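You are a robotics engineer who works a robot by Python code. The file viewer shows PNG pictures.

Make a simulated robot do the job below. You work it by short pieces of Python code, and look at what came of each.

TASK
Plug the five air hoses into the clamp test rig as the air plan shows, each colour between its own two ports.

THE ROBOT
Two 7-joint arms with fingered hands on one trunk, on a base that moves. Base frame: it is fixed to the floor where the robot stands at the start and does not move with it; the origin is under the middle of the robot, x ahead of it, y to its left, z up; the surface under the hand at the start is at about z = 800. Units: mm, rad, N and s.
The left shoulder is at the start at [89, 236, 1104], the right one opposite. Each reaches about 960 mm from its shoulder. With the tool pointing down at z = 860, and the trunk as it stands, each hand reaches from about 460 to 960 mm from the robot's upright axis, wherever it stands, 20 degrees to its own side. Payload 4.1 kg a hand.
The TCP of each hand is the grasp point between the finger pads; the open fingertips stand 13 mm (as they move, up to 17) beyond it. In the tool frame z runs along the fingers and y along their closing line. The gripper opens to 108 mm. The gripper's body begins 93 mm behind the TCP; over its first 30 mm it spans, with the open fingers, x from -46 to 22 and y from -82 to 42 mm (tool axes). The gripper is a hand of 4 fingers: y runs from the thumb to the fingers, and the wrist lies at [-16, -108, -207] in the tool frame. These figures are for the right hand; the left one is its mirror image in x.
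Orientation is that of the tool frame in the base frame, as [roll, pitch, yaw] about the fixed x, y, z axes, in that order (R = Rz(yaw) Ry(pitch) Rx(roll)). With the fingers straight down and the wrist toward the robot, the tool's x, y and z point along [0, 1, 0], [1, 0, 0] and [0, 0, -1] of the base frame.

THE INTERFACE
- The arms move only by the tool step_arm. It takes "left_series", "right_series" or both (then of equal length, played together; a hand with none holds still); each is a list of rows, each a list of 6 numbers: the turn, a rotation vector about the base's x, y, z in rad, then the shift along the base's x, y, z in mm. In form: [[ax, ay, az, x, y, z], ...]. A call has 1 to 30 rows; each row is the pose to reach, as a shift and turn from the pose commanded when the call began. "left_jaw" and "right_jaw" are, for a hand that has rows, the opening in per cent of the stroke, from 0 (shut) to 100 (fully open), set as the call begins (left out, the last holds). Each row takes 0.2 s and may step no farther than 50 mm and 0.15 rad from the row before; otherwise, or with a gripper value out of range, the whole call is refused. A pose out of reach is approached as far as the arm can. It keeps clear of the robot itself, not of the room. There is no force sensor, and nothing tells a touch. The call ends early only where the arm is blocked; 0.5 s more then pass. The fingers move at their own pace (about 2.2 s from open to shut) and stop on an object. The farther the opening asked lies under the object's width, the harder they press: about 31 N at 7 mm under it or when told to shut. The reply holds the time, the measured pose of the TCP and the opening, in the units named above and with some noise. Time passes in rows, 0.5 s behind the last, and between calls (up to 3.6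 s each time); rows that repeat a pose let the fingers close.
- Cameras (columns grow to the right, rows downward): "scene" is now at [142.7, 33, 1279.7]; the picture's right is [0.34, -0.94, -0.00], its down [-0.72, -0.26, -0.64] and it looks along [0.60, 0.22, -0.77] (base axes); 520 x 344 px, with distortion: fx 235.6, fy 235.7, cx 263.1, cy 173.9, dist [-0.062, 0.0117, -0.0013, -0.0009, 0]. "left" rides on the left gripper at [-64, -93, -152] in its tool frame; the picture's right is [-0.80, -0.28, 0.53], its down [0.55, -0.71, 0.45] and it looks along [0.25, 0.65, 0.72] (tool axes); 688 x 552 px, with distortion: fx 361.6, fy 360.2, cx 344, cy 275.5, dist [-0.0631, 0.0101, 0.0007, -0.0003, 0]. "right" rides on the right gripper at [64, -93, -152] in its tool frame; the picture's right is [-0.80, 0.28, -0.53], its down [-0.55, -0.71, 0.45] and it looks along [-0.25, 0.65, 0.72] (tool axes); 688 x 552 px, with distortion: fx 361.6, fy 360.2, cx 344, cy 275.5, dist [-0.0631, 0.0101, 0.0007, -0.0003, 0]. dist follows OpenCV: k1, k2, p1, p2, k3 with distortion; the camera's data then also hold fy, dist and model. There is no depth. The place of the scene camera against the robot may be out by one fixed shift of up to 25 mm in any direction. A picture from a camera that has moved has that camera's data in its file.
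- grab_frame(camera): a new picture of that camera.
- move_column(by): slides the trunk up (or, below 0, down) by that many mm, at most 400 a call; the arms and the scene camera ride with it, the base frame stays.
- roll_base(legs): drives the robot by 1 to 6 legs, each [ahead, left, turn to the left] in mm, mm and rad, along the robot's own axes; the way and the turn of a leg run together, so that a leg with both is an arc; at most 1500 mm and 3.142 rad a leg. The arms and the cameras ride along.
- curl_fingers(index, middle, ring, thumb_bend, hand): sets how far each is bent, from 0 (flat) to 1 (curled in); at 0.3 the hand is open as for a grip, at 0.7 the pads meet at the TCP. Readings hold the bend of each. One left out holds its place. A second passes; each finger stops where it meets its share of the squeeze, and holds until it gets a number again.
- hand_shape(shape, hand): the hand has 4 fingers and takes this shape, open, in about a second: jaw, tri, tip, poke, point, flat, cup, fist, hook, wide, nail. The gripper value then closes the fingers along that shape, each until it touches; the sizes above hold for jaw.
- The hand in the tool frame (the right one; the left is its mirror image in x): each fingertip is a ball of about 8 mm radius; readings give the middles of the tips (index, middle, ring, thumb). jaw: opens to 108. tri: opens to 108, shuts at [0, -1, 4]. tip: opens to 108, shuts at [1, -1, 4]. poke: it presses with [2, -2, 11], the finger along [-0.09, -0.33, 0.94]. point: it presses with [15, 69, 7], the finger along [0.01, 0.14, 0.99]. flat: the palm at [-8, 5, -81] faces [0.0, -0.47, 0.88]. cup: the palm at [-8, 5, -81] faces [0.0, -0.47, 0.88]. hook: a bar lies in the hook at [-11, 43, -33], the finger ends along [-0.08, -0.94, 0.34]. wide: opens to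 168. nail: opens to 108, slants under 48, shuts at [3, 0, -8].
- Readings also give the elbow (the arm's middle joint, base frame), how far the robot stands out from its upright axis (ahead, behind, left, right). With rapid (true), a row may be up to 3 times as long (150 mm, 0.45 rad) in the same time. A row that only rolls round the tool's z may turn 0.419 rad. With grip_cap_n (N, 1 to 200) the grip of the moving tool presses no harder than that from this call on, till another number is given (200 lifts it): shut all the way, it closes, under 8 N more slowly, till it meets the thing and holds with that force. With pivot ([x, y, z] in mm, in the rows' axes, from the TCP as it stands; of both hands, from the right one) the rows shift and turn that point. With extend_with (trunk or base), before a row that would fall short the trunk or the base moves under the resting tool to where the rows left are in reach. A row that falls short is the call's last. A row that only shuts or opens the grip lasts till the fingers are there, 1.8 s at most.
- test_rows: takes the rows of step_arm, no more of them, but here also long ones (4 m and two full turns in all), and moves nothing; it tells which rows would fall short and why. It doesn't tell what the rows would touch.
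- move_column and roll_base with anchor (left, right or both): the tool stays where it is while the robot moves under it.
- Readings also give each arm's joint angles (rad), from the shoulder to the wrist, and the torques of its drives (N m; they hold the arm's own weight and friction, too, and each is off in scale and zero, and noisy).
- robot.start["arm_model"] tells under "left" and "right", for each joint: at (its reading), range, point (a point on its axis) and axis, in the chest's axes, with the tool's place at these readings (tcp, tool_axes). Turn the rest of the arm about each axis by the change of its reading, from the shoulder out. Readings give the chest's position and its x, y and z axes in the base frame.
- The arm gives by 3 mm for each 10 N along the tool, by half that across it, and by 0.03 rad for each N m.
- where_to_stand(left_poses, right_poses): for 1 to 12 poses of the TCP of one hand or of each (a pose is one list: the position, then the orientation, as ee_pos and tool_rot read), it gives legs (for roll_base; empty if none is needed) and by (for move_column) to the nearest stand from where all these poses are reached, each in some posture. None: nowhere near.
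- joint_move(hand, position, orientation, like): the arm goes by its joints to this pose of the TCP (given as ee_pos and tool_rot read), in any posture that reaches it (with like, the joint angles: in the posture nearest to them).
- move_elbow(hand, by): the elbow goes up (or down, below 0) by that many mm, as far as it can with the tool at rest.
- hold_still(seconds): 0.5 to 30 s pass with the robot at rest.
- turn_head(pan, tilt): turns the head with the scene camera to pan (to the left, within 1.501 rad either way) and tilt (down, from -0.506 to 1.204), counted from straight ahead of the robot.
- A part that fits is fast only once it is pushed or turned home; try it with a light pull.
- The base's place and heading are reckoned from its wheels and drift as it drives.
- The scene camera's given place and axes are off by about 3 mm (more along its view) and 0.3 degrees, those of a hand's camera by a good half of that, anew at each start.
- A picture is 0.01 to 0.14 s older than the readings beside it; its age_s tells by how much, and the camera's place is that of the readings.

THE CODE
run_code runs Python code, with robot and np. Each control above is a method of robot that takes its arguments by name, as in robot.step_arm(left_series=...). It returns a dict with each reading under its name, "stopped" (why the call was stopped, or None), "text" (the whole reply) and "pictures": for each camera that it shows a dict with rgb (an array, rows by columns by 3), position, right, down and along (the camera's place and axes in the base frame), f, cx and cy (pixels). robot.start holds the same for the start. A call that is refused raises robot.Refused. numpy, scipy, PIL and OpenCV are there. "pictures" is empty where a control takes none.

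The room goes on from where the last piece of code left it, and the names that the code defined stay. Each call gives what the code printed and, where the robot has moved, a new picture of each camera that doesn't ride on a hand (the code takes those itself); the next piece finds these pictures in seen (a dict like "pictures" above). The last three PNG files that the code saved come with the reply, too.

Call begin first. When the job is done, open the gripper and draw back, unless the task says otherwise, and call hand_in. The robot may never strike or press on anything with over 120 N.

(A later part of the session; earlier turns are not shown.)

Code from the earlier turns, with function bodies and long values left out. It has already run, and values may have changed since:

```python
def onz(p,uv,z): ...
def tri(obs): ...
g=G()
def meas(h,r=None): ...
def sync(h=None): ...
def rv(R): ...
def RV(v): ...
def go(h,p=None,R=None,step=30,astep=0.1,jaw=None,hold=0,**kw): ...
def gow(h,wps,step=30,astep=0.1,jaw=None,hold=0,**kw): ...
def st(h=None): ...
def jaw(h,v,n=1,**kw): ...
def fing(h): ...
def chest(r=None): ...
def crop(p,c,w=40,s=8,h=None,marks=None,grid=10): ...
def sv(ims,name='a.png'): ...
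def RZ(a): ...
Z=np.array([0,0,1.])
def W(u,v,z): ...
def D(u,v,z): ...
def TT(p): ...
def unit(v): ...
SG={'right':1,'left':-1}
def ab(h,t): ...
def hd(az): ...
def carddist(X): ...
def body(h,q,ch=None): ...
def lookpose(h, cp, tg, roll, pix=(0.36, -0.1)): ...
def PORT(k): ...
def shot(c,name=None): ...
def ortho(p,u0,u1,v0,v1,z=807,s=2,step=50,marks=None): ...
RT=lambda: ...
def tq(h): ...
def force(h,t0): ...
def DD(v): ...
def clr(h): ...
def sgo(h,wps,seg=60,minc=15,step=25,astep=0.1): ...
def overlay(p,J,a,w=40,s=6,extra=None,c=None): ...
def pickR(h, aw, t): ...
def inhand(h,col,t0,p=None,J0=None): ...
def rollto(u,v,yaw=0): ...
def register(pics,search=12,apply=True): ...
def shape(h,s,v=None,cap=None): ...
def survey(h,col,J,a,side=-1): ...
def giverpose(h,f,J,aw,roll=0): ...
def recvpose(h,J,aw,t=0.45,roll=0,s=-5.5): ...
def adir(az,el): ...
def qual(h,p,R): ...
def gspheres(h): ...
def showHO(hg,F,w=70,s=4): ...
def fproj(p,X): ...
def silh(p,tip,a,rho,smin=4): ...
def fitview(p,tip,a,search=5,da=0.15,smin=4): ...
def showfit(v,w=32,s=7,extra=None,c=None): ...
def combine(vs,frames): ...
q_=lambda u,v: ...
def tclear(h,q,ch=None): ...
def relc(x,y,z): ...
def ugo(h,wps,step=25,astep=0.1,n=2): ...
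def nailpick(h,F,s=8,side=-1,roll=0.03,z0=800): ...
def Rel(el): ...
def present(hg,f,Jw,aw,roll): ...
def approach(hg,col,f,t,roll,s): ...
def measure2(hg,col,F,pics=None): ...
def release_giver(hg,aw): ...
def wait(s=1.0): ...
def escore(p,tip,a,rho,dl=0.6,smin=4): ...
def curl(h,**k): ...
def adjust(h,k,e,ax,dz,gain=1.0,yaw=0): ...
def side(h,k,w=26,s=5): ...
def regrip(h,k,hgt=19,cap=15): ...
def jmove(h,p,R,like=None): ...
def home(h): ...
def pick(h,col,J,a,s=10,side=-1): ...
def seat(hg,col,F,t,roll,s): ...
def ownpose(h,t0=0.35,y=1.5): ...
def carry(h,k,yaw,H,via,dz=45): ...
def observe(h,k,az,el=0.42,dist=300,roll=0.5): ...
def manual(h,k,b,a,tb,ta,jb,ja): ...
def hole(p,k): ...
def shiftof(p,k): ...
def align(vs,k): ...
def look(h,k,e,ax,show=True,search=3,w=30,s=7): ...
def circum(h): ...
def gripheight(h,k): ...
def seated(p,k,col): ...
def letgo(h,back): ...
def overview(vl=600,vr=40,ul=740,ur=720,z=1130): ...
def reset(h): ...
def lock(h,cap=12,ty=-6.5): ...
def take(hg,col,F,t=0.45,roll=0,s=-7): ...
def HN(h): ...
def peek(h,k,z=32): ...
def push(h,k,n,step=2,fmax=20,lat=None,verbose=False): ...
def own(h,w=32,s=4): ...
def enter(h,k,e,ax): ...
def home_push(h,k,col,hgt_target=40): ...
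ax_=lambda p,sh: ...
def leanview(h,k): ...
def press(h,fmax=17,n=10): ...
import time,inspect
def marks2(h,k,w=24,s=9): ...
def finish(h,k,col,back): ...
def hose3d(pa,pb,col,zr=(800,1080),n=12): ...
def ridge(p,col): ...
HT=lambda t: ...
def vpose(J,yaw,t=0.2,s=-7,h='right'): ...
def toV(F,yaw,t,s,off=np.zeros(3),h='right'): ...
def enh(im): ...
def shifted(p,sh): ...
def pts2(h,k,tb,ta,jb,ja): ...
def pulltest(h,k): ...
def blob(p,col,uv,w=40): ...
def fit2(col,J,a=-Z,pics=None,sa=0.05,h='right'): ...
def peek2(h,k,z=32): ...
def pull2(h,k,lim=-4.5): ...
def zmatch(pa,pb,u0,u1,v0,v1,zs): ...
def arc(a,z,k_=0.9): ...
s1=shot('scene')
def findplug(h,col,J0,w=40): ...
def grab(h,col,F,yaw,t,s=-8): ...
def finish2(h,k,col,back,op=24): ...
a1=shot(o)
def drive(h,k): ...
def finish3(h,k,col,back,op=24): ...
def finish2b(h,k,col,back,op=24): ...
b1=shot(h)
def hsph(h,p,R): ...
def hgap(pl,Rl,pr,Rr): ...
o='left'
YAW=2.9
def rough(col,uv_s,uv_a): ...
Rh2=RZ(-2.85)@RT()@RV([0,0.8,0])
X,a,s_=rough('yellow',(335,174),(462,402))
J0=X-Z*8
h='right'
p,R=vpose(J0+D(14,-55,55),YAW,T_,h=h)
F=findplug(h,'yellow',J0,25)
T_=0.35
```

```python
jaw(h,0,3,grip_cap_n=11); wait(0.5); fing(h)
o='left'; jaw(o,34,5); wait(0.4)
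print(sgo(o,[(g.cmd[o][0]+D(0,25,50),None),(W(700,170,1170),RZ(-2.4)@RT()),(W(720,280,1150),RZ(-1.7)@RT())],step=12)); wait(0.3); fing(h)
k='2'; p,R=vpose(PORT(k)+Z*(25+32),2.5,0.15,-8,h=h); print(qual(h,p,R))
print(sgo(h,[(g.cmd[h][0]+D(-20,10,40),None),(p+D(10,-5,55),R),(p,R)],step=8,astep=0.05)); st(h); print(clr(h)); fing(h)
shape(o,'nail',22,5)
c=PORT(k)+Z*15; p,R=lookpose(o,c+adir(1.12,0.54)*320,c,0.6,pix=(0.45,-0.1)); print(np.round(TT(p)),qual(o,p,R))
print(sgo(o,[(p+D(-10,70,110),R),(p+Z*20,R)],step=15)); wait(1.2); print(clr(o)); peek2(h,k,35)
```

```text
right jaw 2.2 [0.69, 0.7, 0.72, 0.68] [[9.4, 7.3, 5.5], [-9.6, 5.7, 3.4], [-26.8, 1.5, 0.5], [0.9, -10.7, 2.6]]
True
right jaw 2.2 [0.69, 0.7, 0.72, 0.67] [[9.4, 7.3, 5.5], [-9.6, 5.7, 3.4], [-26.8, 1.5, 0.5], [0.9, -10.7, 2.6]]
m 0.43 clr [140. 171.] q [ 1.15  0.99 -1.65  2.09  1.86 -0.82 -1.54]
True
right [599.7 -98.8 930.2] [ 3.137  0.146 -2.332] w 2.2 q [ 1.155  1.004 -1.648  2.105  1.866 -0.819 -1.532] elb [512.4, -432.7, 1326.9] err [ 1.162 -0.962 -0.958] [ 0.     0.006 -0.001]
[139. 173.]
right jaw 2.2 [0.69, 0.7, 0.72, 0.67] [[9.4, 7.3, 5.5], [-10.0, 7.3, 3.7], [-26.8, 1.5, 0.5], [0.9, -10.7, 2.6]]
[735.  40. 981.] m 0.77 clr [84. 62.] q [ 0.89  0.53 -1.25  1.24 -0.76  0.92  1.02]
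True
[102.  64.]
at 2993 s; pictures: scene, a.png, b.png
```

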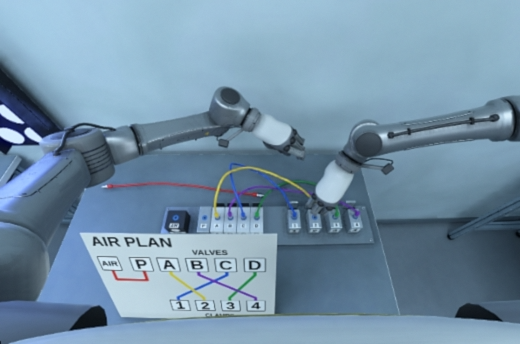

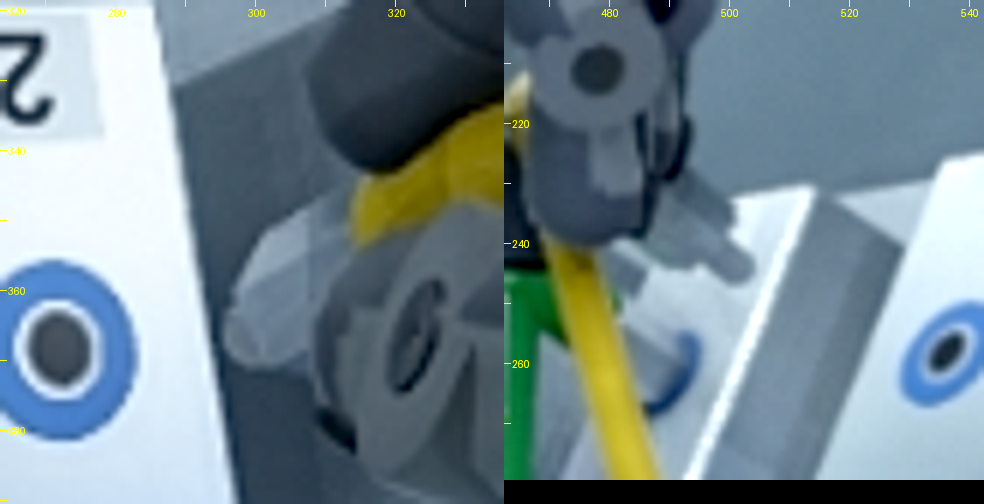

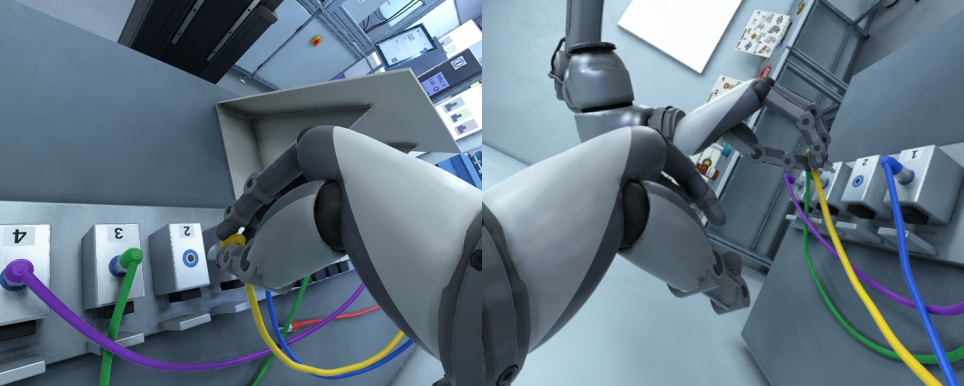

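```python
tp,ax,b_,a_=pts2(h,k,(297.3,368.3),(503.3,245.3),(321.5,352),(481,229))
sv([enh(overlay(b_,tp-ax*25,ax,30,7)),enh(overlay(a_,tp-ax*25,ax,30,7))],'b.png')
e,ax=adjust(h,k,tp-PORT(k),ax,7,0.9); sv([enh(i) for i in marks2(h,k)]); fing(h)
```

```text
tip [ 5.112 -3.013 32.422] [array([ 0.2, -0.8]), array([-0.2,  0.6])] axis [ 0.127  0.031 -0.991] [array([-0.2,  1.1]), array([ 0.2, -0.7])] len 24.71714551917
in tool [ 2.131 -2.854 34.503] [ 0.047 -0.086  0.995]
right jaw 2.2 [0.69, 0.7, 0.72, 0.67] [[9.4, 7.3, 5.5], [-10.0, 7.3, 3.7], [-26.8, 1.5, 0.5], [0.9, -10.7, 2.6]]
at 2996 s; pictures: scene, b.png, a.png
```

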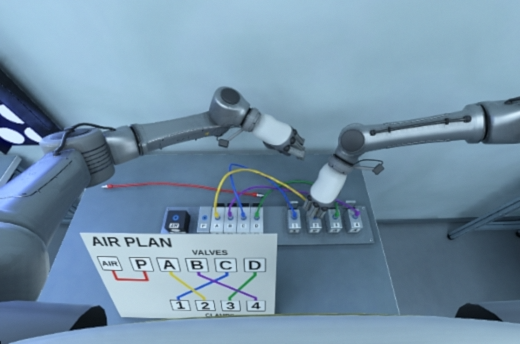

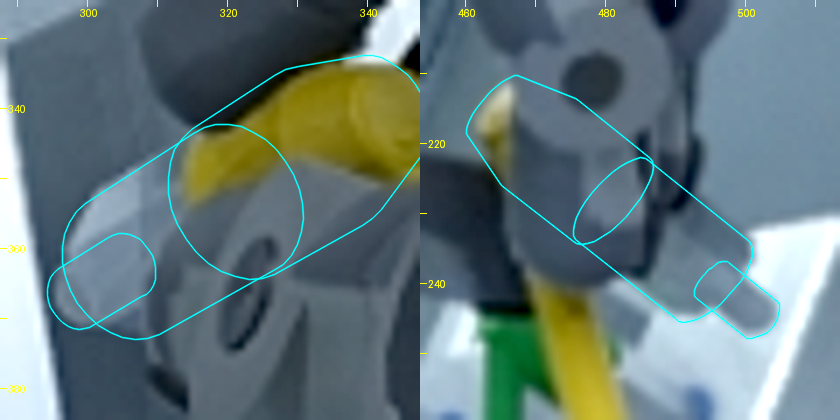

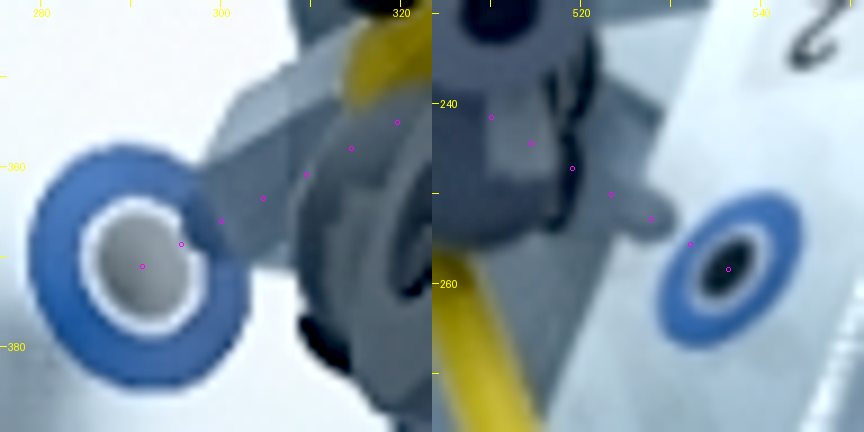

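```python
go(h,g.cmd[h][0]-Z*3); g.t0=None; z0=meas(h)[0][2]; ims=push(h,k,8,2,fmax=7); m=[enh(i) for i in marks2(h,k,24,7)]; d=z0-meas(h)[0][2]; print('travel',d,DD(force(h,g.t0))); sv(m,'b.png')
if d>=7.5:
    ims=home_push(h,k,'yellow',42); sv([enh(i) for i in ims])
```

```text
(z,F) [(899.7, -0.0), (898.7, -0.8), (897.8, 0.3), (895.3, 2.9), (894.1, 5.7), (892.9, 7.7)]
travel 10.100000000000023 [-0.128 -0.596  7.664]
right fingers 17.2 [0.63, 0.67, 0.72, 0.66] [[8.2, 15.5, 5.0], [-8.7, 12.5, 4.5], [-26.8, 1.5, 0.5], [0.7, -13.5, 3.0]]
grip height 26.5 centre [0.561 1.331]
right fingers 0.0 [0.71, 0.71, 0.72, 0.7] [[8.2, 6.5, 2.8], [-10.3, 6.0, 2.9], [-26.8, 1.5, 0.5], [1.3, -7.3, 3.3]]
(dz,F) [(0.6, 2.6), (1.2, 3.3), (-0.1, 7.4), (3.0, 8.0), (0.1, 11.4), (0.4, 14.5), (3.6, 11.8), (0.2, 15.3), (0.0, 19.2)]
right fingers 0.0 [0.72, 0.71, 0.72, 0.7] [[8.1, 4.3, 0.7], [-10.1, 7.6, 3.2], [-26.8, 1.5, 0.5], [0.5, -7.2, 3.5]]
at 3022 s; pictures: scene, b.png, a.png
```

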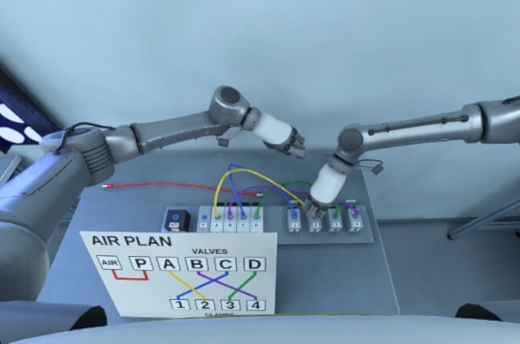

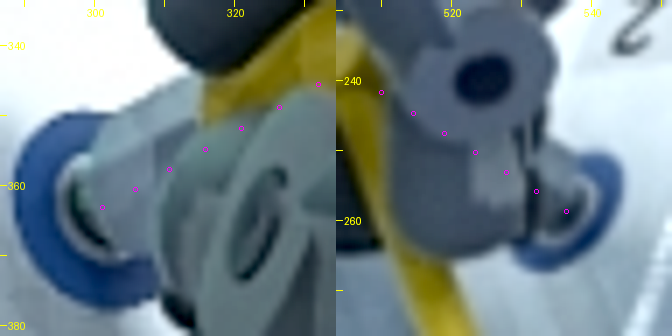

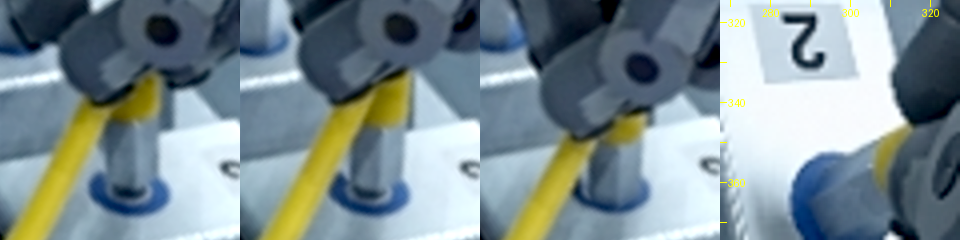

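```python
finish3(h,k,'yellow',D(20,-100,0),22); g.done.append('2')
```

```text
right fingers 13.8 [0.67, 0.65, 0.68, 0.65] [[8.5, 14.1, 3.0], [-10.0, 14.0, 2.9], [-27.1, 10.8, 1.4], [-0.6, -14.7, 2.6]]
grip [-0.23   1.107 31.79 ]
right jaw 0.1 [0.69, 0.71, 0.71, 0.7] [[8.8, 10.2, 3.5], [-10.2, 3.9, 3.9], [-26.9, 1.8, 0.5], [0.8, -9.9, 3.2]]
pull [-1.8, -4.7]
True
seated (15.4, 58)
at 3044 s; pictures: scene, a.png
```

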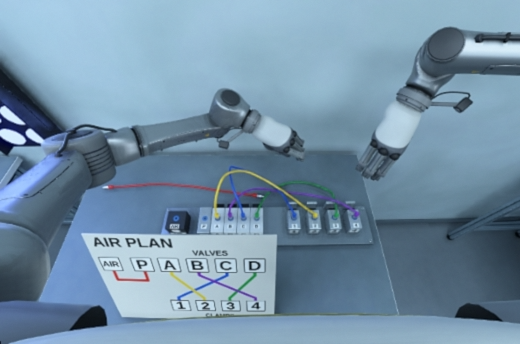

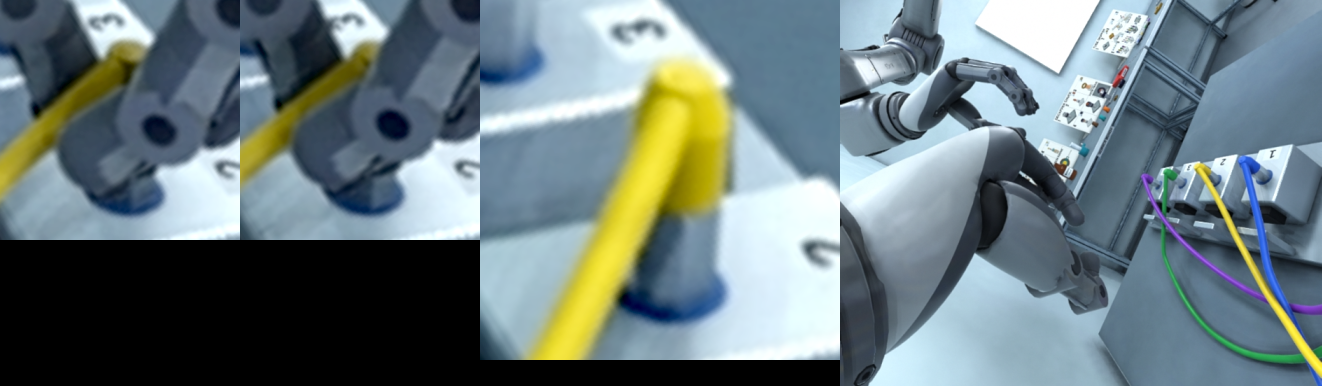

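```python
o='left'; print(sgo(o,[(g.cmd[o][0]+D(-10,60,140),None),(W(700,380,1170),None)])); reset(o)
h='right'; print(sgo(h,[(W(670,-220,1160),None)])); reset(h)
for h in ('left','right'): go(h,g.cmd[h][0]+Z*(1170-g.cmd[h][0][2])+D(0,SG[h]*90,0))
s0=shot('scene'); a0=shot('left')
rollto(190,380); wait(0.5); s1=shot('scene'); a1=shot('left'); b1=shot('right'); register([a1,b1]); st()
sv([a0['rgb'],a1['rgb']]); sv(b1['rgb'],'b.png'); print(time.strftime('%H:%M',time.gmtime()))
```

```text
True
left [ 768.1  434.3 1104. ] [3.041 0.002 1.451] w 25.1 q [ 0.962  1.754 -1.567  2.353  0.293 -0.698  1.595] elb [426.4, 685.9, 1451.2] err [-1.213  0.608 -0.5  ] [-0.002 -0.    -0.002]
True
right [ 674.6 -362.1 1104.2] [ 3.045 -0.004  1.449] w 25.0 q [ 0.963  1.737 -1.552  2.347  0.323 -0.712  1.576] elb [281.7, -525.5, 1447.0] err [-0.256 -0.811  0.3  ] [ 0.004  0.003 -0.004]
[[-5.470191691927877, 262.1028840964002, 0.0]] [228.2, 363.8, -0.126] [ 191.163  381.767 1374.7  ]
[]
Traceback (most recent call last):
  File "code246", line 5, in <module>
    rollto(190,380); wait(0.5); s1=shot('scene'); a1=shot('left'); b1=shot('right'); register([a1,b1]); st()
                                                                                     ~~~~~~~~^^^^^^^^^
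  File "code44", line 8, in register
    s=least_squares(res,np.zeros(4),loss='soft_l1'); x=s.x; print('shift',DD(x[:3]),'turn',x[3]/300,'rms px',np.sqrt(np.mean((res(x)[:-4]*.7)**2)))
  File "code44", line 7, in res
    def res(x): return np.r_[np.concatenate([proj(p,X(x,k))[0]-uv for p,k,uv in obs])/0.7,x/np.array([15,15,0.7,6])]
                             ~~~~~~~~~~~~~~^^^^^^^^^^^^^^^^^^^^^^^^^^^^^^^^^^^^^^^^^^
ValueError: need at least one array to concatenate
at 3072 s; pictures: scene
```

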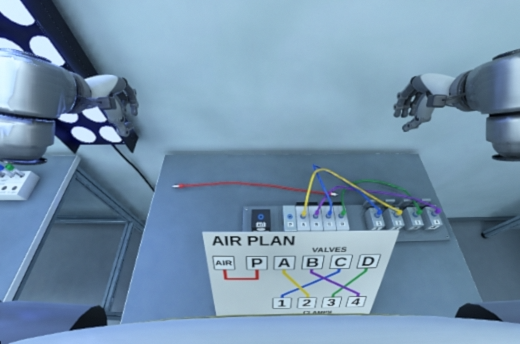

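```python
sv([a0['rgb'],a1['rgb']]); sv([crop(s0,(70,130),70,4),crop(s1,(90,130),70,4)],'b.png'); st()
```

```text
left [ 783.3  606.3 1168.9] [3.041 0.002 1.449] w 25.1 q [ 1.761  1.623 -2.232  2.519  0.38  -0.902  1.77 ] elb [510.9, 908.7, 1513.3] err [0.  0.2 0. ] [0. 0. 0.]
right [ 711.2  -10.7 1169. ] [3.043 0.002 1.451] w 25.0 q [ 1.634  1.623 -2.065  2.517  0.431 -0.93   1.714] elb [368.3, -244.3, 1497.3] err [0.1 0.2 0. ] [-0.001  0.    -0.001]
at 3072 s; pictures: a.png, b.png
```

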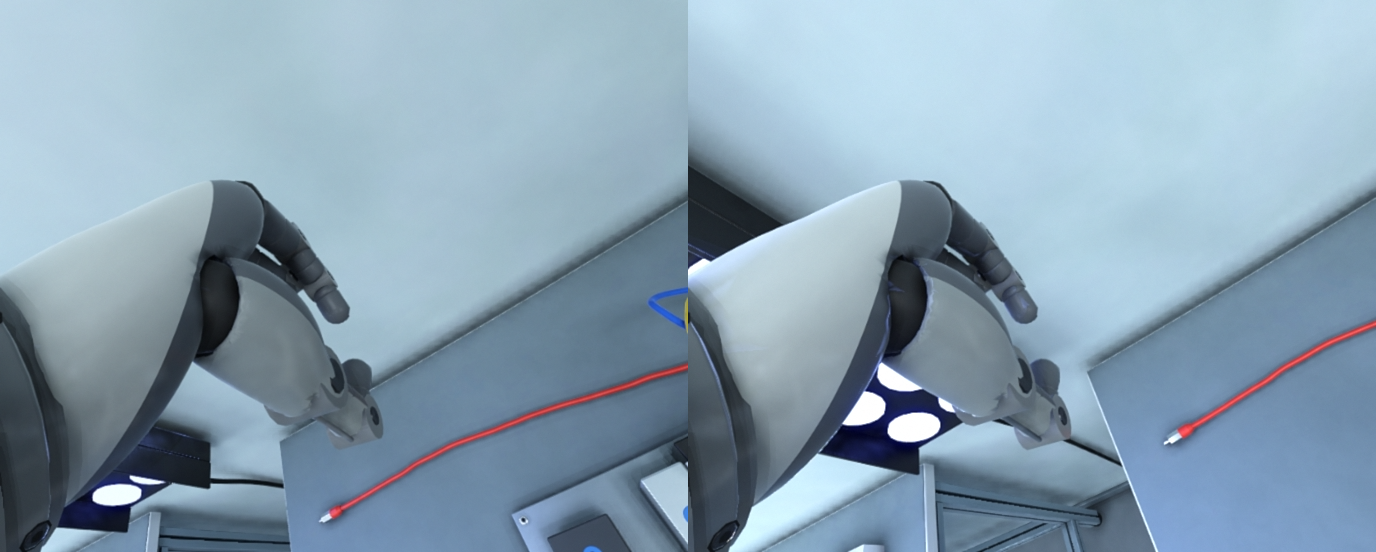

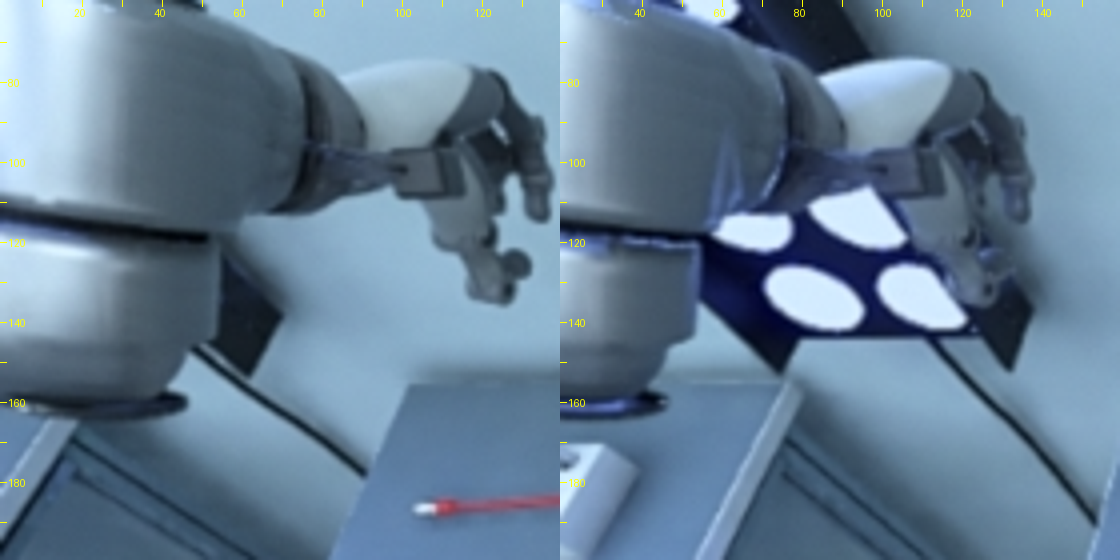

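```python
ssh=D(-1.3,14.8,-3.9)
for u0,u1 in (((61.5,153),(132.5,152.5)),((70.5,138),(137.5,137))):
    X,r_=tri([(shifted(s0,ssh),u0),(shifted(s1,ssh),u1)]); print(TT(X),r_)
Jr=onz(a1,(1181-688,435),806.4); Tr=onz(a1,(1164-688,445),806.4); print(TT(Jr),DD(unit(Tr-Jr)))
h='left'; shape(h,'nail',22,5); shape('right','jaw',45)
print(sgo(h,[(W(745,720,1050),RT())]))
F=survey(h,'red',Jr,unit(Tr-Jr)); sv([overlay(F['p'],F['J'],F['a'],60,4),F['p']['rgb']]); st(h)
```

```text
[830.591 852.736 901.983] [array([0. , 0.6]), array([-0. , -0.6])]
[911.65  862.978 891.05 ] [array([0. , 0.4]), array([-0. , -0.4])]
[748.111 700.054 806.4  ] [-0.066  0.998  0.   ]
True
J [749.232 701.148 806.385] a [-0.095  0.995  0.003] [92] clear [190. 110.]
left [826.8 646.5 873.1] [ 3.138 -0.002  1.518] w 24.6 q [ 1.031  1.196 -2.03   1.827 -0.087 -0.696  2.152] elb [601.0, 866.9, 1329.3] err [ 1.268 -0.301  1.1  ] [ 0.002 -0.004 -0.001]
at 3088 s; pictures: scene, a.png
```

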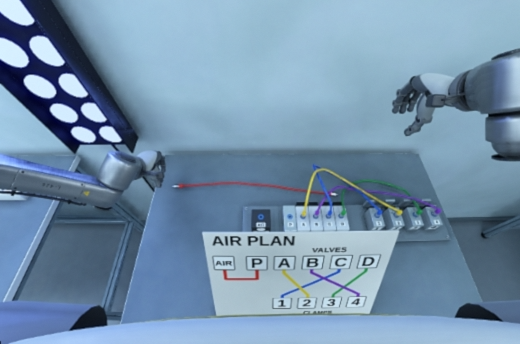

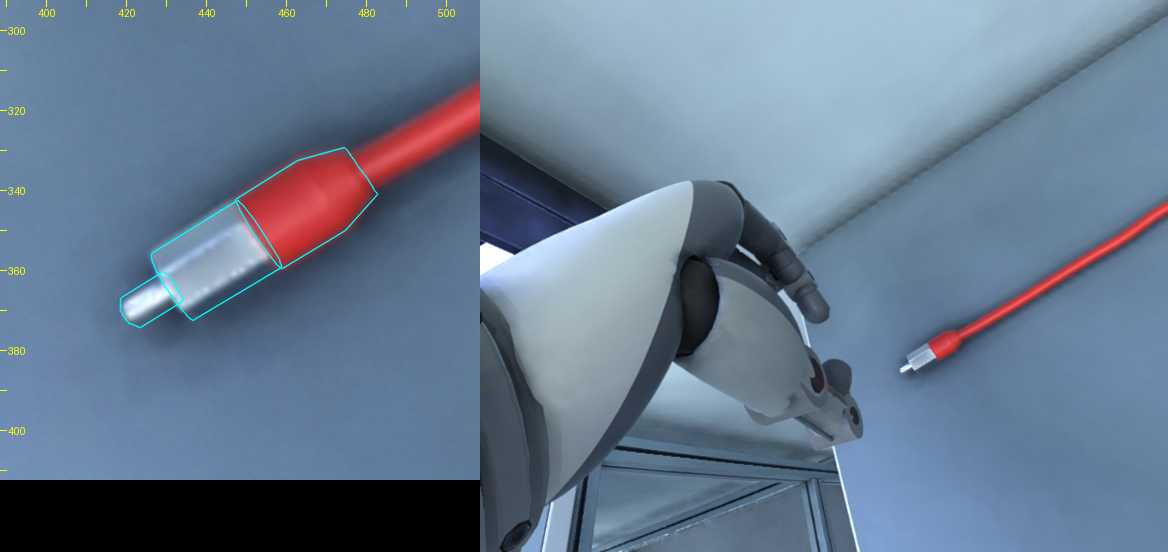

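```python
def clear(h,q,ch=None):
    X,r_=body(h,q,ch); T_x=TT(X)
    lamp=(np.linalg.norm(T_x-np.clip(T_x,[815,840,880],[920,1100,2200]),axis=1)-r_).min()-10
    return (carddist(X)-r_).min(),min((905-T_x[:,0]-r_).min(),lamp)
f=pick('left','red',F['J'],F['a'])
```

```text
J [749.137 701.317 806.383] a [-0.097  0.995  0.003] [93] clear [189.  63.]
touch True [747.992 713.061 797.9  ] [array([769.2, 712.6, 807.4]), array([730.5, 710. , 808.8])]
widths [9.8, 8.3, 5.4, 5.4]
left nail 3.4 [0.73, 1.0, 1.0, 0.28] [[-3.1, 10.4, -7.6], [9.2, -2.0, -63.2], [27.3, -4.9, -70.3], [-1.9, -9.7, -9.2]]
[-11.645   0.573  -0.625] -105.54797946257564 [116]
clear [191.  83.]
at 3109 s; pictures: scene, a.png
```

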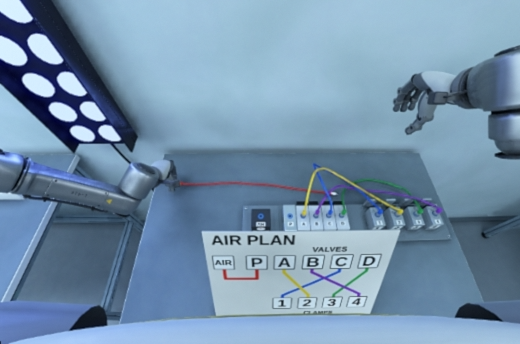

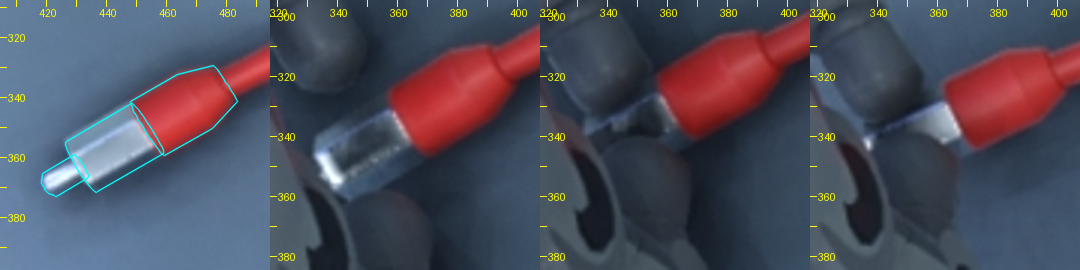

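```python
hg='left'; hr='right'; aw=adir(np.pi/2,-0.3); Jw=W(715,595,1050)
pr,Rr=recvpose(hr,Jw,aw,0.45,0,-6.5); bw=Rr@ab(hr,0.45)[1]
print(qual(hr,pr-aw*90+bw*110,Rr),qual(hr,pr,Rr),qual(hg,*giverpose(hg,f,Jw,aw,1.0)))
sgo(hg,[(W(735,690,940),None)],step=10)
if present(hg,f,Jw,aw,1.0):
    wait(0.7); f=inhand(hg,'red',f['t'],J0=f['Jt']); print(f['Jt'],np.degrees(f['t']),f['n'])
    F=approach(hg,'red',f,0.45,0,-6.5); sv(showHO(hg,F)); st()
```

```text
no no m 0.07 clr [250.  39.] q [ 1.47  1.05 -1.86  1.61  2.43 -1.01  0.54]
left nail 1.4 [0.73, 1.0, 1.0, 0.27] [[-4.7, 10.6, -7.2], [9.2, -2.0, -63.2], [27.3, -4.9, -70.3], [-2.1, -9.4, -8.6]]
present True [249.  38.]
[-12.745   0.47   -0.121] -114.70390734735753 [116]
clear [ 92. 153.]
J [ 716.153  595.026 1049.057] a [ 0.01   0.927 -0.374] o [-0.296  0.385  0.045] [93, 117] in receiver [ 2.177  2.063 38.403] [ 0.233 -0.094  0.968] in giver [-12.721   0.662   0.261] [ 0.97   0.085 -0.228]
J [ 716.011  595.829 1049.675] a [ 0.014  0.931 -0.365] o [ 0.116 -0.185 -0.007] [107, 117] in receiver [ 7.566  2.062 17.996] [0.437 0.003 0.899] in giver [-12.811   0.287  -0.286] [ 0.968  0.079 -0.236]
finger clearance 3.1
left [ 778.1  522.4 1044.8] [-2.051  0.424  1.708] w 1.4 q [ 1.227  1.115 -1.477  1.674  2.175 -1.157  0.726] elb [649.2, 821.2, 1366.9] err [ 2.074  2.277 -0.611] [ 0.001 -0.003 -0.002]
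right [ 774.6  491.5 1058. ] [ 3.14  -0.742  1.44 ] w 33.1 q [ 1.117  0.403 -1.58   1.96   0.096 -1.098  2.428] elb [623.4, 14.9, 1221.9] err [0.871 2.603 1.99 ] [ 0.004 -0.002 -0.003]
at 3147 s; pictures: scene, a.png
```

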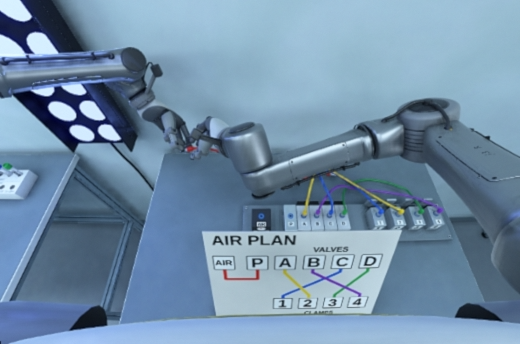

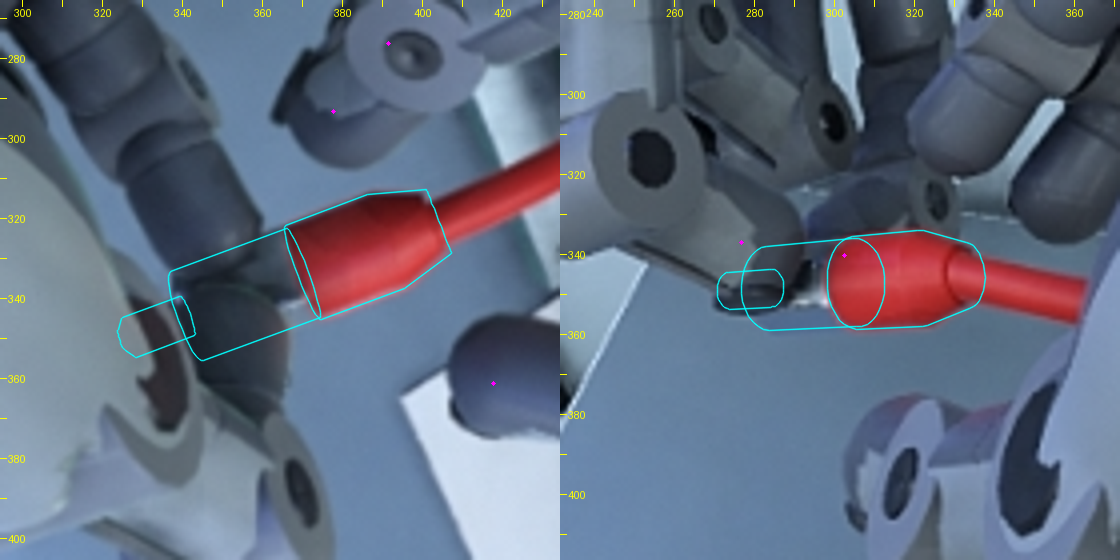

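```python
def release_giver(hg,aw):
    jaw(hg,24,5); wait(0.3); pg,Rg=g.cmd[hg]
    return gow(hg,[(pg-Rg[:,2]*14+aw*10,Rg),(pg-Rg[:,2]*24+aw*45,Rg),(pg-Rg[:,2]*20+aw*95+Z*50-g.U*30,Rg)],step=8)
pg,Rg=g.cmd[hg]; print(qual(hg,pg-Rg[:,2]*24+aw*45,Rg),qual(hg,pg-Rg[:,2]*20+aw*95+Z*50-g.U*30,Rg))
print(take(hg,'red',F)); st(); print(clr(hg))
```

```text
m 0.65 clr [292. -12.] q [ 1.2   1.12 -1.46  1.5   2.21 -1.26  0.58] m 0.62 clr [300. -42.] q [ 1.21  1.27 -1.45  1.62  2.24 -1.29  0.55]
J [ 716.719  595.126 1050.122] a [ 0.012  0.929 -0.371] o [-0.363  0.621  0.011] [111, 116] in receiver [ 3.482  1.857 10.318] [ 0.426 -0.005  0.905] in giver [-12.967   0.019  -0.714] [ 0.969  0.083 -0.232]
clearance 3.5 error [ 0.504 -0.311  0.283]
right jaw 1.0 [0.67, 0.7, 0.71, 0.68] [[8.9, 9.8, 4.8], [-9.0, 8.6, 4.7], [-27.7, 1.7, 1.0], [-0.5, -11.6, 3.4]]
left nail 0.9 [0.73, 1.0, 1.0, 0.27] [[-4.7, 10.6, -7.2], [9.2, -2.0, -63.2], [27.3, -4.9, -70.3], [-2.1, -9.4, -8.6]]
right jaw 0.8 [0.67, 0.7, 0.71, 0.69] [[9.7, 9.4, 4.4], [-10.4, 5.9, 4.1], [-27.7, 1.7, 1.0], [0.4, -11.3, 4.0]]
right fingers 8.6 [0.62, 0.72, 0.71, 0.71] [[9.5, 16.5, 5.6], [-10.2, 3.8, 1.4], [-27.7, 1.7, 1.0], [2.3, -6.4, 2.1]]
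off left [ 771.9  603.3 1070.4] 14.7 0.018
clock: 3164.4
left_ee_pos: [771.9, 603.3, 1070.4]
left_tool_rot: [-2.044, 0.424, 1.695]
left_grip_width: 26.3
left_shape: nail
left_bend: [0.69, 0.93, 0.95, 0.29]
left_fingertips: [[-2.2, 21.3, -7.5], [9.4, -3.8, -51.0], [27.1, -6.7, -60.9], [0.2, -21.4, -9.3]]
left_joint angles: [1.189, 1.264, -1.442, 1.637, 2.231, -1.279, 0.553]
left_joint torques: [19.6, 41.99, 10.34, -19.82, -1.97, 0.56, -0.03
right fingers 12.9 [0.57, 0.71, 0.71, 0.72] [[7.0, 22.2, 6.0], [-10.4, 4.8, 3.1], [-27.7, 1.7, 1.0], [2.6, -5.6, 1.8]]
True
left [ 771.8  603.3 1070.6] [-2.043  0.422  1.693] w 26.3 q [ 1.187  1.262 -1.44   1.634  2.232 -1.283  0.55 ] elb [613.2, 855.2, 1388.6] err [-0.1  0.   0.2] [ 0.002  0.001 -0.002]
right [ 775.4  491.6 1056.3] [-3.14  -0.758  1.43 ] w 12.9 q [ 1.119  0.368 -1.59   1.925  0.086 -1.1    2.447] elb [622.0, 26.8, 1219.3] err [ 0.698 -5.982  3.12 ] [ 0.011 -0.    -0.007]
[286. -25.]
at 3165 s; pictures: scene, a.png
```

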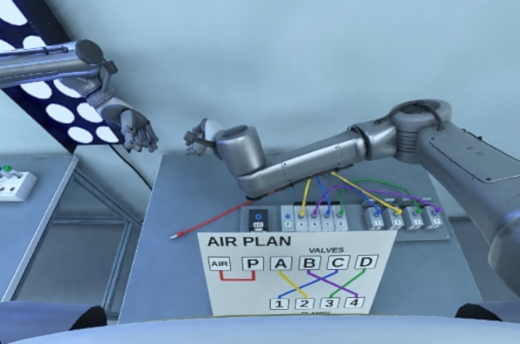

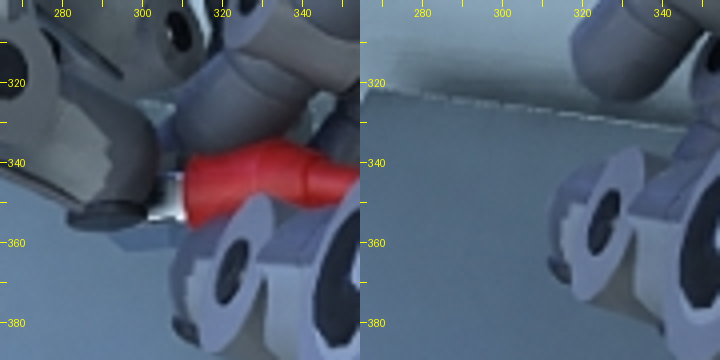

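```python
print(g.last['text'][:1500] if 'text' in g.last else list(g.last))
print(TT(chest()[0]),g.last['robot x, y, heading'])
t_before=tq('left'); sync()
jaw('right',40,3)
print(sgo('right',[(g.cmd['right'][0]+D(-10,-150,70),None)],step=15))
print(sgo('left',[(g.cmd['left'][0]+D(-40,-50,0),None)],step=8)); wait(1); print(t_before,tq('left'),clr('left')); st()
s2=shot('scene'); sv([crop(s1,(110,130),90,4),crop(s2,(110,130),90,4)]); sv([shot('left')['rgb'],shot('right')['rgb']],'b.png')
```

```text
clock: 3164.9
left_ee_pos: [771.8, 603.3, 1070.6]
left_tool_rot: [-2.043, 0.422, 1.693]
left_grip_width: 26.3
left_shape: nail
left_bend: [0.69, 0.93, 0.95, 0.29]
left_fingertips: [[-2.2, 21.3, -7.5], [9.4, -3.8, -51.0], [27.1, -6.7, -60.9], [0.2, -21.4, -9.3]]
left_joint angles: [1.187, 1.262, -1.44, 1.634, 2.232, -1.283, 0.55]
left_joint torques: [17.98, 44.12, 8.6, -21.14, -1.81, 0.68, -0.1]
left_elbow: [613.2, 855.2, 1388.6]
right_ee_pos: [775.4, 491.6, 1056.3]
right_tool_rot: [-3.14, -0.758, 1.43]
right_grip_width: 12.9
right_shape: fingers
right_bend: [0.57, 0.71, 0.71, 0.72]
right_fingertips: [[7.0, 22.2, 6.0], [-10.4, 4.8, 3.1], [-27.7, 1.7, 1.0], [2.6, -5.6, 1.8]]
right_joint angles: [1.119, 0.368, -1.59, 1.925, 0.086, -1.1, 2.447]
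right_joint torques: [20.64, 0.93, 9.66, 3.26, -1.52, 0.02, 0.05]
right_elbow: [622.0, 26.8, 1219.3]
trunk travel left (down, up): [-875.0, 65.0]
robot x, y, heading: [230.5, 361.0, -0.123]
stands out: [672.0, 289.0, 611.0, 359.0]
chest position: [236.1, 348.3, 1370.5]
chest axes: [[0.9921, -0.1254, -0.0059], [0.1254, 0.9921, 0.0086], [0.0048, -0.0093, 0.9999]]
head pan, tilt: [0.0, 1.0]
[ 195.587  370.812 1370.5  ] [230.5, 361.0, -0.123]
True
off left [ 740.7  581.3 1069.7] 13.7 0.018
clock: 3173.3
left_ee_pos: [740.7, 581.3, 1069.7]
left_tool_rot: [-2.051, 0.425, 1.706]
left_grip_width: 26.3
left_shape: nail
left_bend: [0.69, 0.93, 0.95, 0.29]
left_fingertips: [[-2.2, 21.3, -7.5], [9.4, -3.8, -51.0], [27.1, -6.7, -60.9], [0.2, -21.4, -9.3]]
left_joint angles: [1.19, 1.299, -1.449, 1.812, 2.189, -1.182, 0.682]
left_joint torques: [18.19, 10.5, 9.05, 0.0, -0.1, -0.01, -0.12]
lef
False
[ 17.98  44.12   8.6  -21.14  -1.81   0.68  -0.1 ] [18.8  10.02  8.94  0.44 -0.13 -0.04 -0.05] [248.  11.]
left [ 740.2  583.1 1069.5] [-2.05   0.425  1.708] w 26.3 q [ 1.19   1.299 -1.449  1.81   2.189 -1.183  0.682] elb [605.3, 869.4, 1394.1] err [-0.5  1.8 -0.2] [-0.     0.001  0.002]
right [ 747.6  359.8 1124.7] [ 3.139 -0.748  1.434] w 43.1 q [ 1.131  0.796 -1.546  2.316  0.138 -1.066  2.41 ] elb [579.4, -113.4, 1284.5] err [-0.172 15.972 -1.6  ] [-0.01  -0.002  0.001]
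at 3174 s; pictures: scene, a.png, b.png
```

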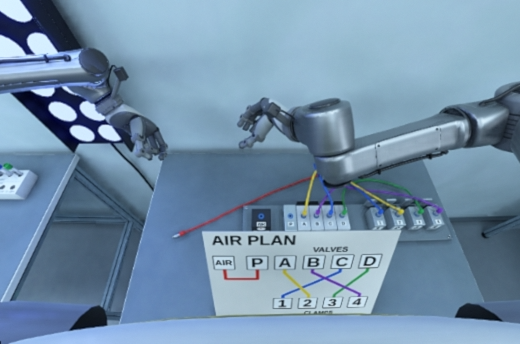

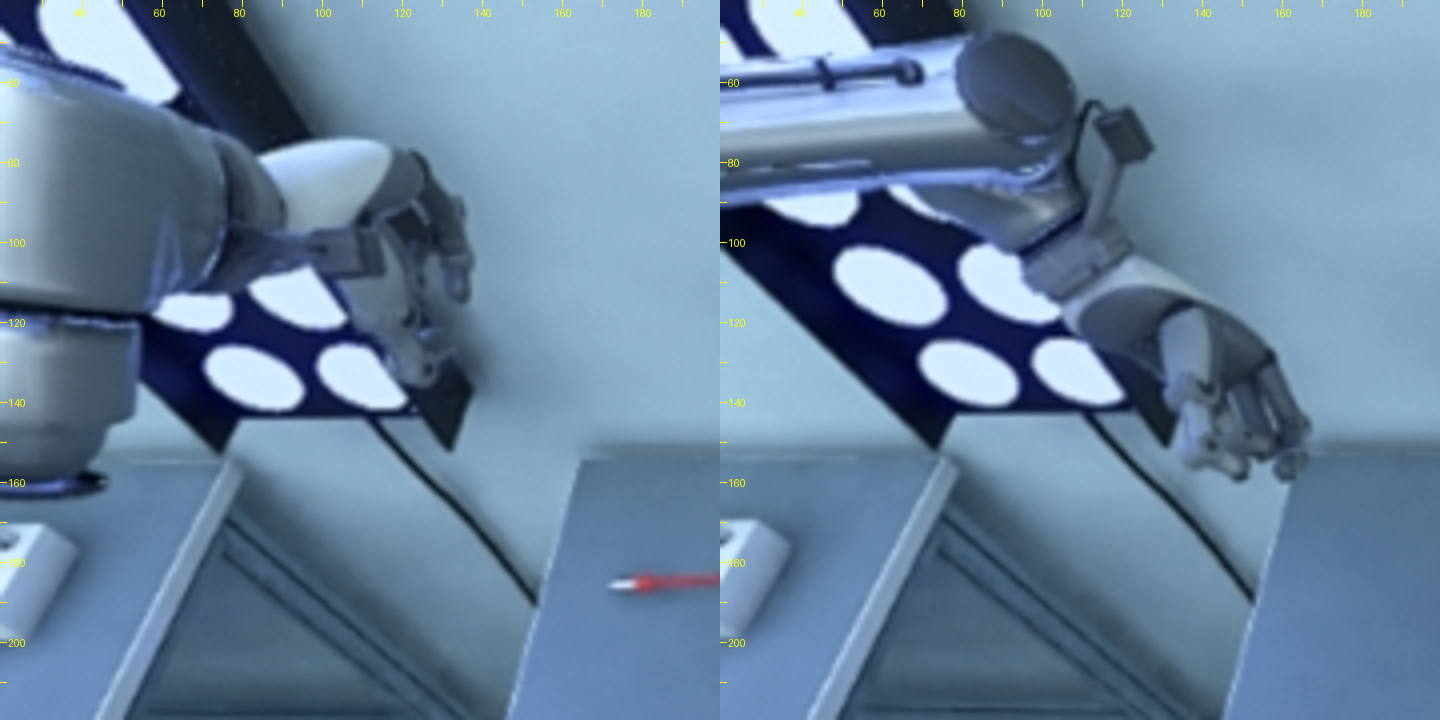

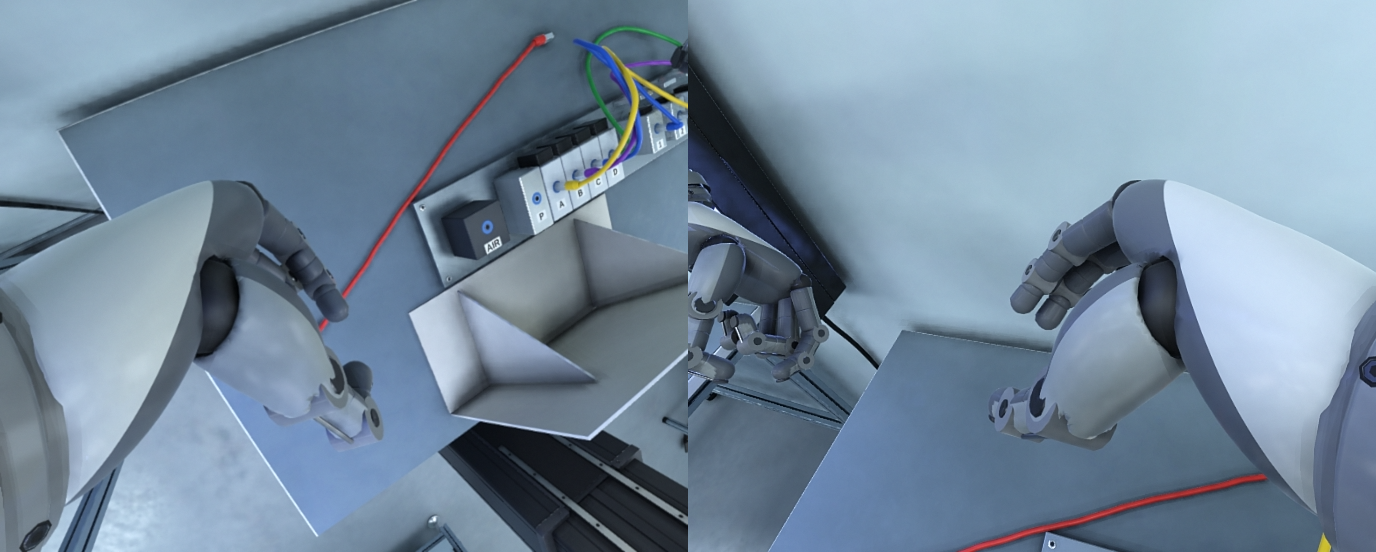

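```python
sync(); h='left'; R0=g.cmd[h][1]; w=rv(RT()@R0.T)
ok=sgo(h,[(W(690,620,1070),None),(W(690,640,1070),RV(w*0.5)@R0),(W(680,700,1050),RT())],step=12,astep=0.07); print(ok,clr(h)); st(h)
wait(0.8); a=shot(h); sv([a['rgb'],ortho(a,440,720,480,780,z=806,s=1.9)])
```

```text
True [176. 136.]
left [ 755.   617.8 1049.8] [-3.139  0.003  1.452] w 26.3 q [ 0.937  1.532 -1.595  2.447  0.288 -0.988  1.667] elb [515.0, 929.0, 1394.6] err [-0.969 -0.234 -0.2  ] [-0.003  0.003 -0.001]
at 3182 s; pictures: scene, a.png
```

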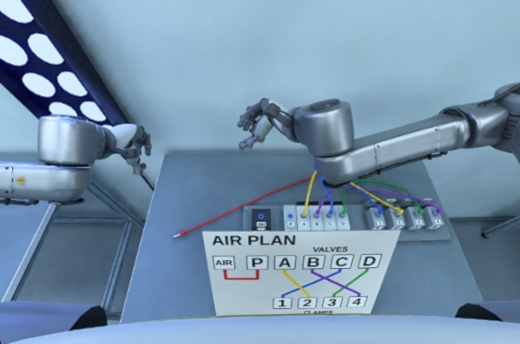

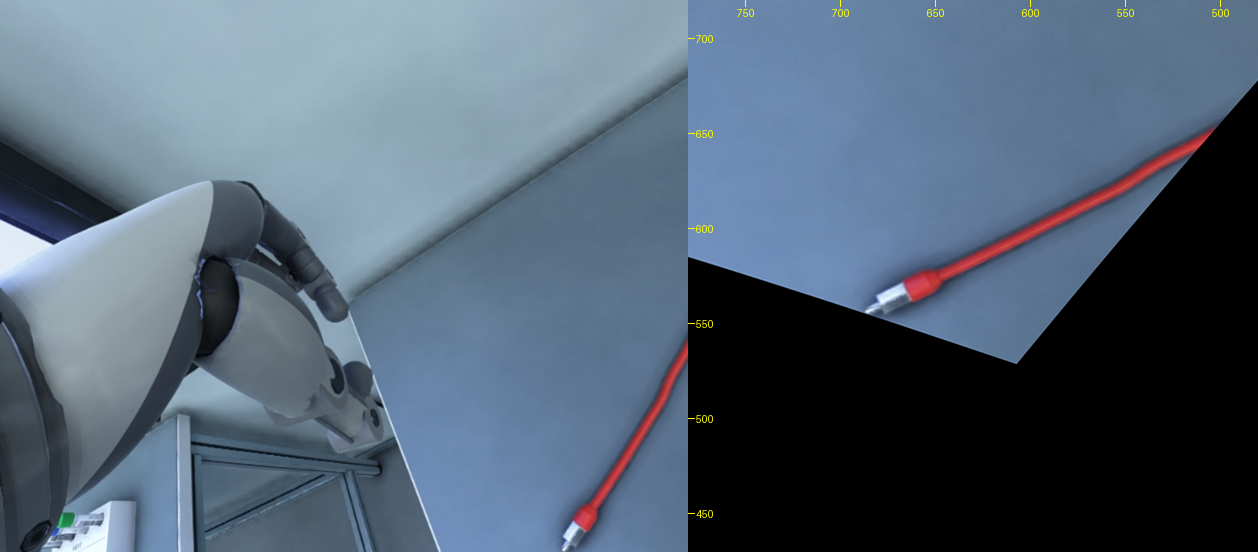

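```python
Jr=W(567,665,806.4); ar=hd(np.radians(115.5)); Rp=pickR(h,ar,-np.pi/2)
for z in (960,880,800): print(z,qual(h,(Jr+ar*(35 if z>850 else 12))*[1,1,0]+Z*z,Rp))
print([j['range'] for j in robot.start['arm_model']['left']['joints']] if 'joints' in robot.start['arm_model']['left'] else robot.start['arm_model']['left'].keys())
```

```text
960 no
880 m 0.07 clr [ 46. 238.] q [ 0.48  1.22 -1.71  2.32 -0.2  -1.43  2.22]
800 m 0.10 clr [ 56. 241.] q [ 0.43  1.04 -1.69  2.07 -0.23 -1.36  2.25]
dict_keys(['at', 'range', 'point', 'axis', 'slides', 'tcp', 'tool_axes'])
at 3182 s; pictures: none, as the robot has not moved
```

```python
go('right',g.cmd['right'][0]+D(0,0,30)); rollto(125,380); print(clr('left'),clr('right'))
sgo(h,[(W(590,700,1000),RZ(0.2)@RT())],step=15)
f=pick('left','red',Jr,ar,s=11.5)
```

```text
[[-63.58219360808305, -3.3907120251141287, 0.0]] [164.7, 365.2, -0.123] [ 126.813  381.774 1375.3  ]
[156. 184.] [143. 220.]
J [567.057 664.759 806.39 ] a [-0.44   0.898  0.004] [93] clear [ 44. 243.]
touch True [561.203 676.701 797.9  ] [array([579.1, 682.1, 809.9]), array([542.6, 665.9, 809.7])]
widths [8.7, 5.1, 5.6, 5.5]
left nail 3.2 [0.73, 1.0, 1.0, 0.28] [[-2.3, 9.6, -8.1], [9.4, -1.8, -63.5], [26.7, -4.9, -70.1], [-2.0, -10.2, -8.8]]
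[-11.89    0.494  -0.157] -105.15783065882314 [115]
clear [ 44. 244.]
at 3209 s; pictures: scene, a.png
```

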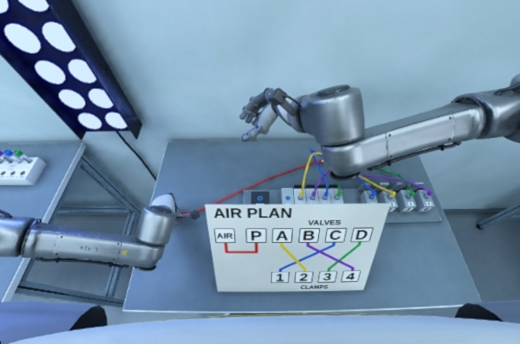

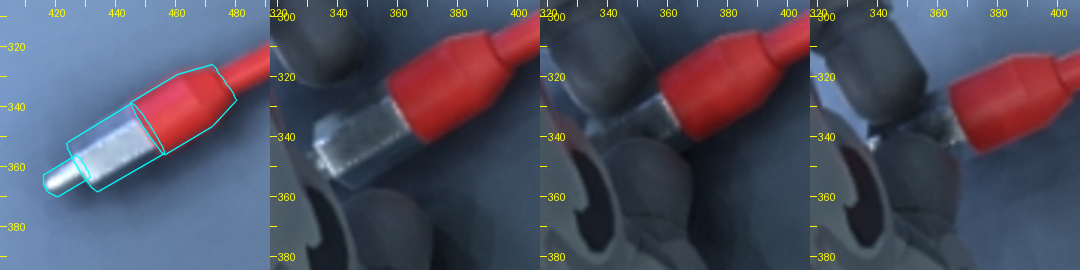

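```python
hg='left'; hr='right'; aw=adir(np.pi/2,-0.3); Jw=W(685,535,1065)
pg,Rg=giverpose(hg,f,Jw,aw,1.0); print(qual(hg,pg,Rg),qual(hg,pg-Rg[:,2]*20+aw*95+Z*50-g.U*30,Rg))
sgo(hr,[(g.cmd[hr][0]+D(30,-110,0),None)]); shape(hr,'jaw',45)
sgo(hg,[(W(600,660,900),None),(W(680,610,950),RT())],step=10,astep=0.05)
if present(hg,f,Jw,aw,1.0):
    wait(0.7); f=inhand(hg,'red',f['t'],J0=f['Jt']); print(f['Jt'],np.degrees(f['t']),f['n'])
    F=approach(hg,'red',f,0.42,0,-6); sv(showHO(hg,F)); st()
```

```text
m 0.38 clr [205.  69.] q [ 1.27  0.96 -1.45  1.55  2.17 -1.19  0.78] m 0.36 clr [244.  25.] q [ 1.31  1.14 -1.52  1.55  2.28 -1.27  0.61]
left nail 1.4 [0.73, 1.0, 1.0, 0.27] [[-2.8, 9.8, -8.3], [9.4, -1.8, -63.5], [26.7, -4.9, -70.1], [-2.1, -8.6, -7.9]]
present True [201.  73.]
[-11.215   1.185   1.643] -109.17512875656172 [110]
clear [105. 182.]
J [ 683.906  533.857 1062.909] a [ 0.061  0.962 -0.265] o [-0.927  1.218  0.167] [97, 114] in receiver [ 4.181  3.694 37.779] [0.39  0.009 0.921] in giver [-10.887   1.277   1.694] [ 0.946  0.023 -0.323]
J [ 683.888  532.876 1061.873] a [ 0.064  0.965 -0.255] o [-1.452  2.118  0.205] [106, 113] in receiver [ 7.245  2.59  19.491] [0.418 0.004 0.909] in giver [-10.507   1.79    2.705] [ 0.943  0.016 -0.331]
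finger clearance 0.4
left [ 739.2  463.7 1059.5] [-2.05   0.416  1.703] w 2.3 q [ 1.353  0.976 -1.566  1.573  2.243 -1.133  0.759] elb [621.3, 771.0, 1385.6] err [-0.433 -0.752 -0.976] [ 0.005  0.001 -0.002]
right [ 733.6  433.  1069. ] [ 3.14  -0.883  1.391] w 32.8 q [ 0.991  0.56  -1.501  1.986 -0.038 -0.937  2.477] elb [524.4, -45.8, 1206.3] err [-2.402 -0.865 -1.353] [ 0.    -0.001  0.   ]
at 3249 s; pictures: scene, a.png
```

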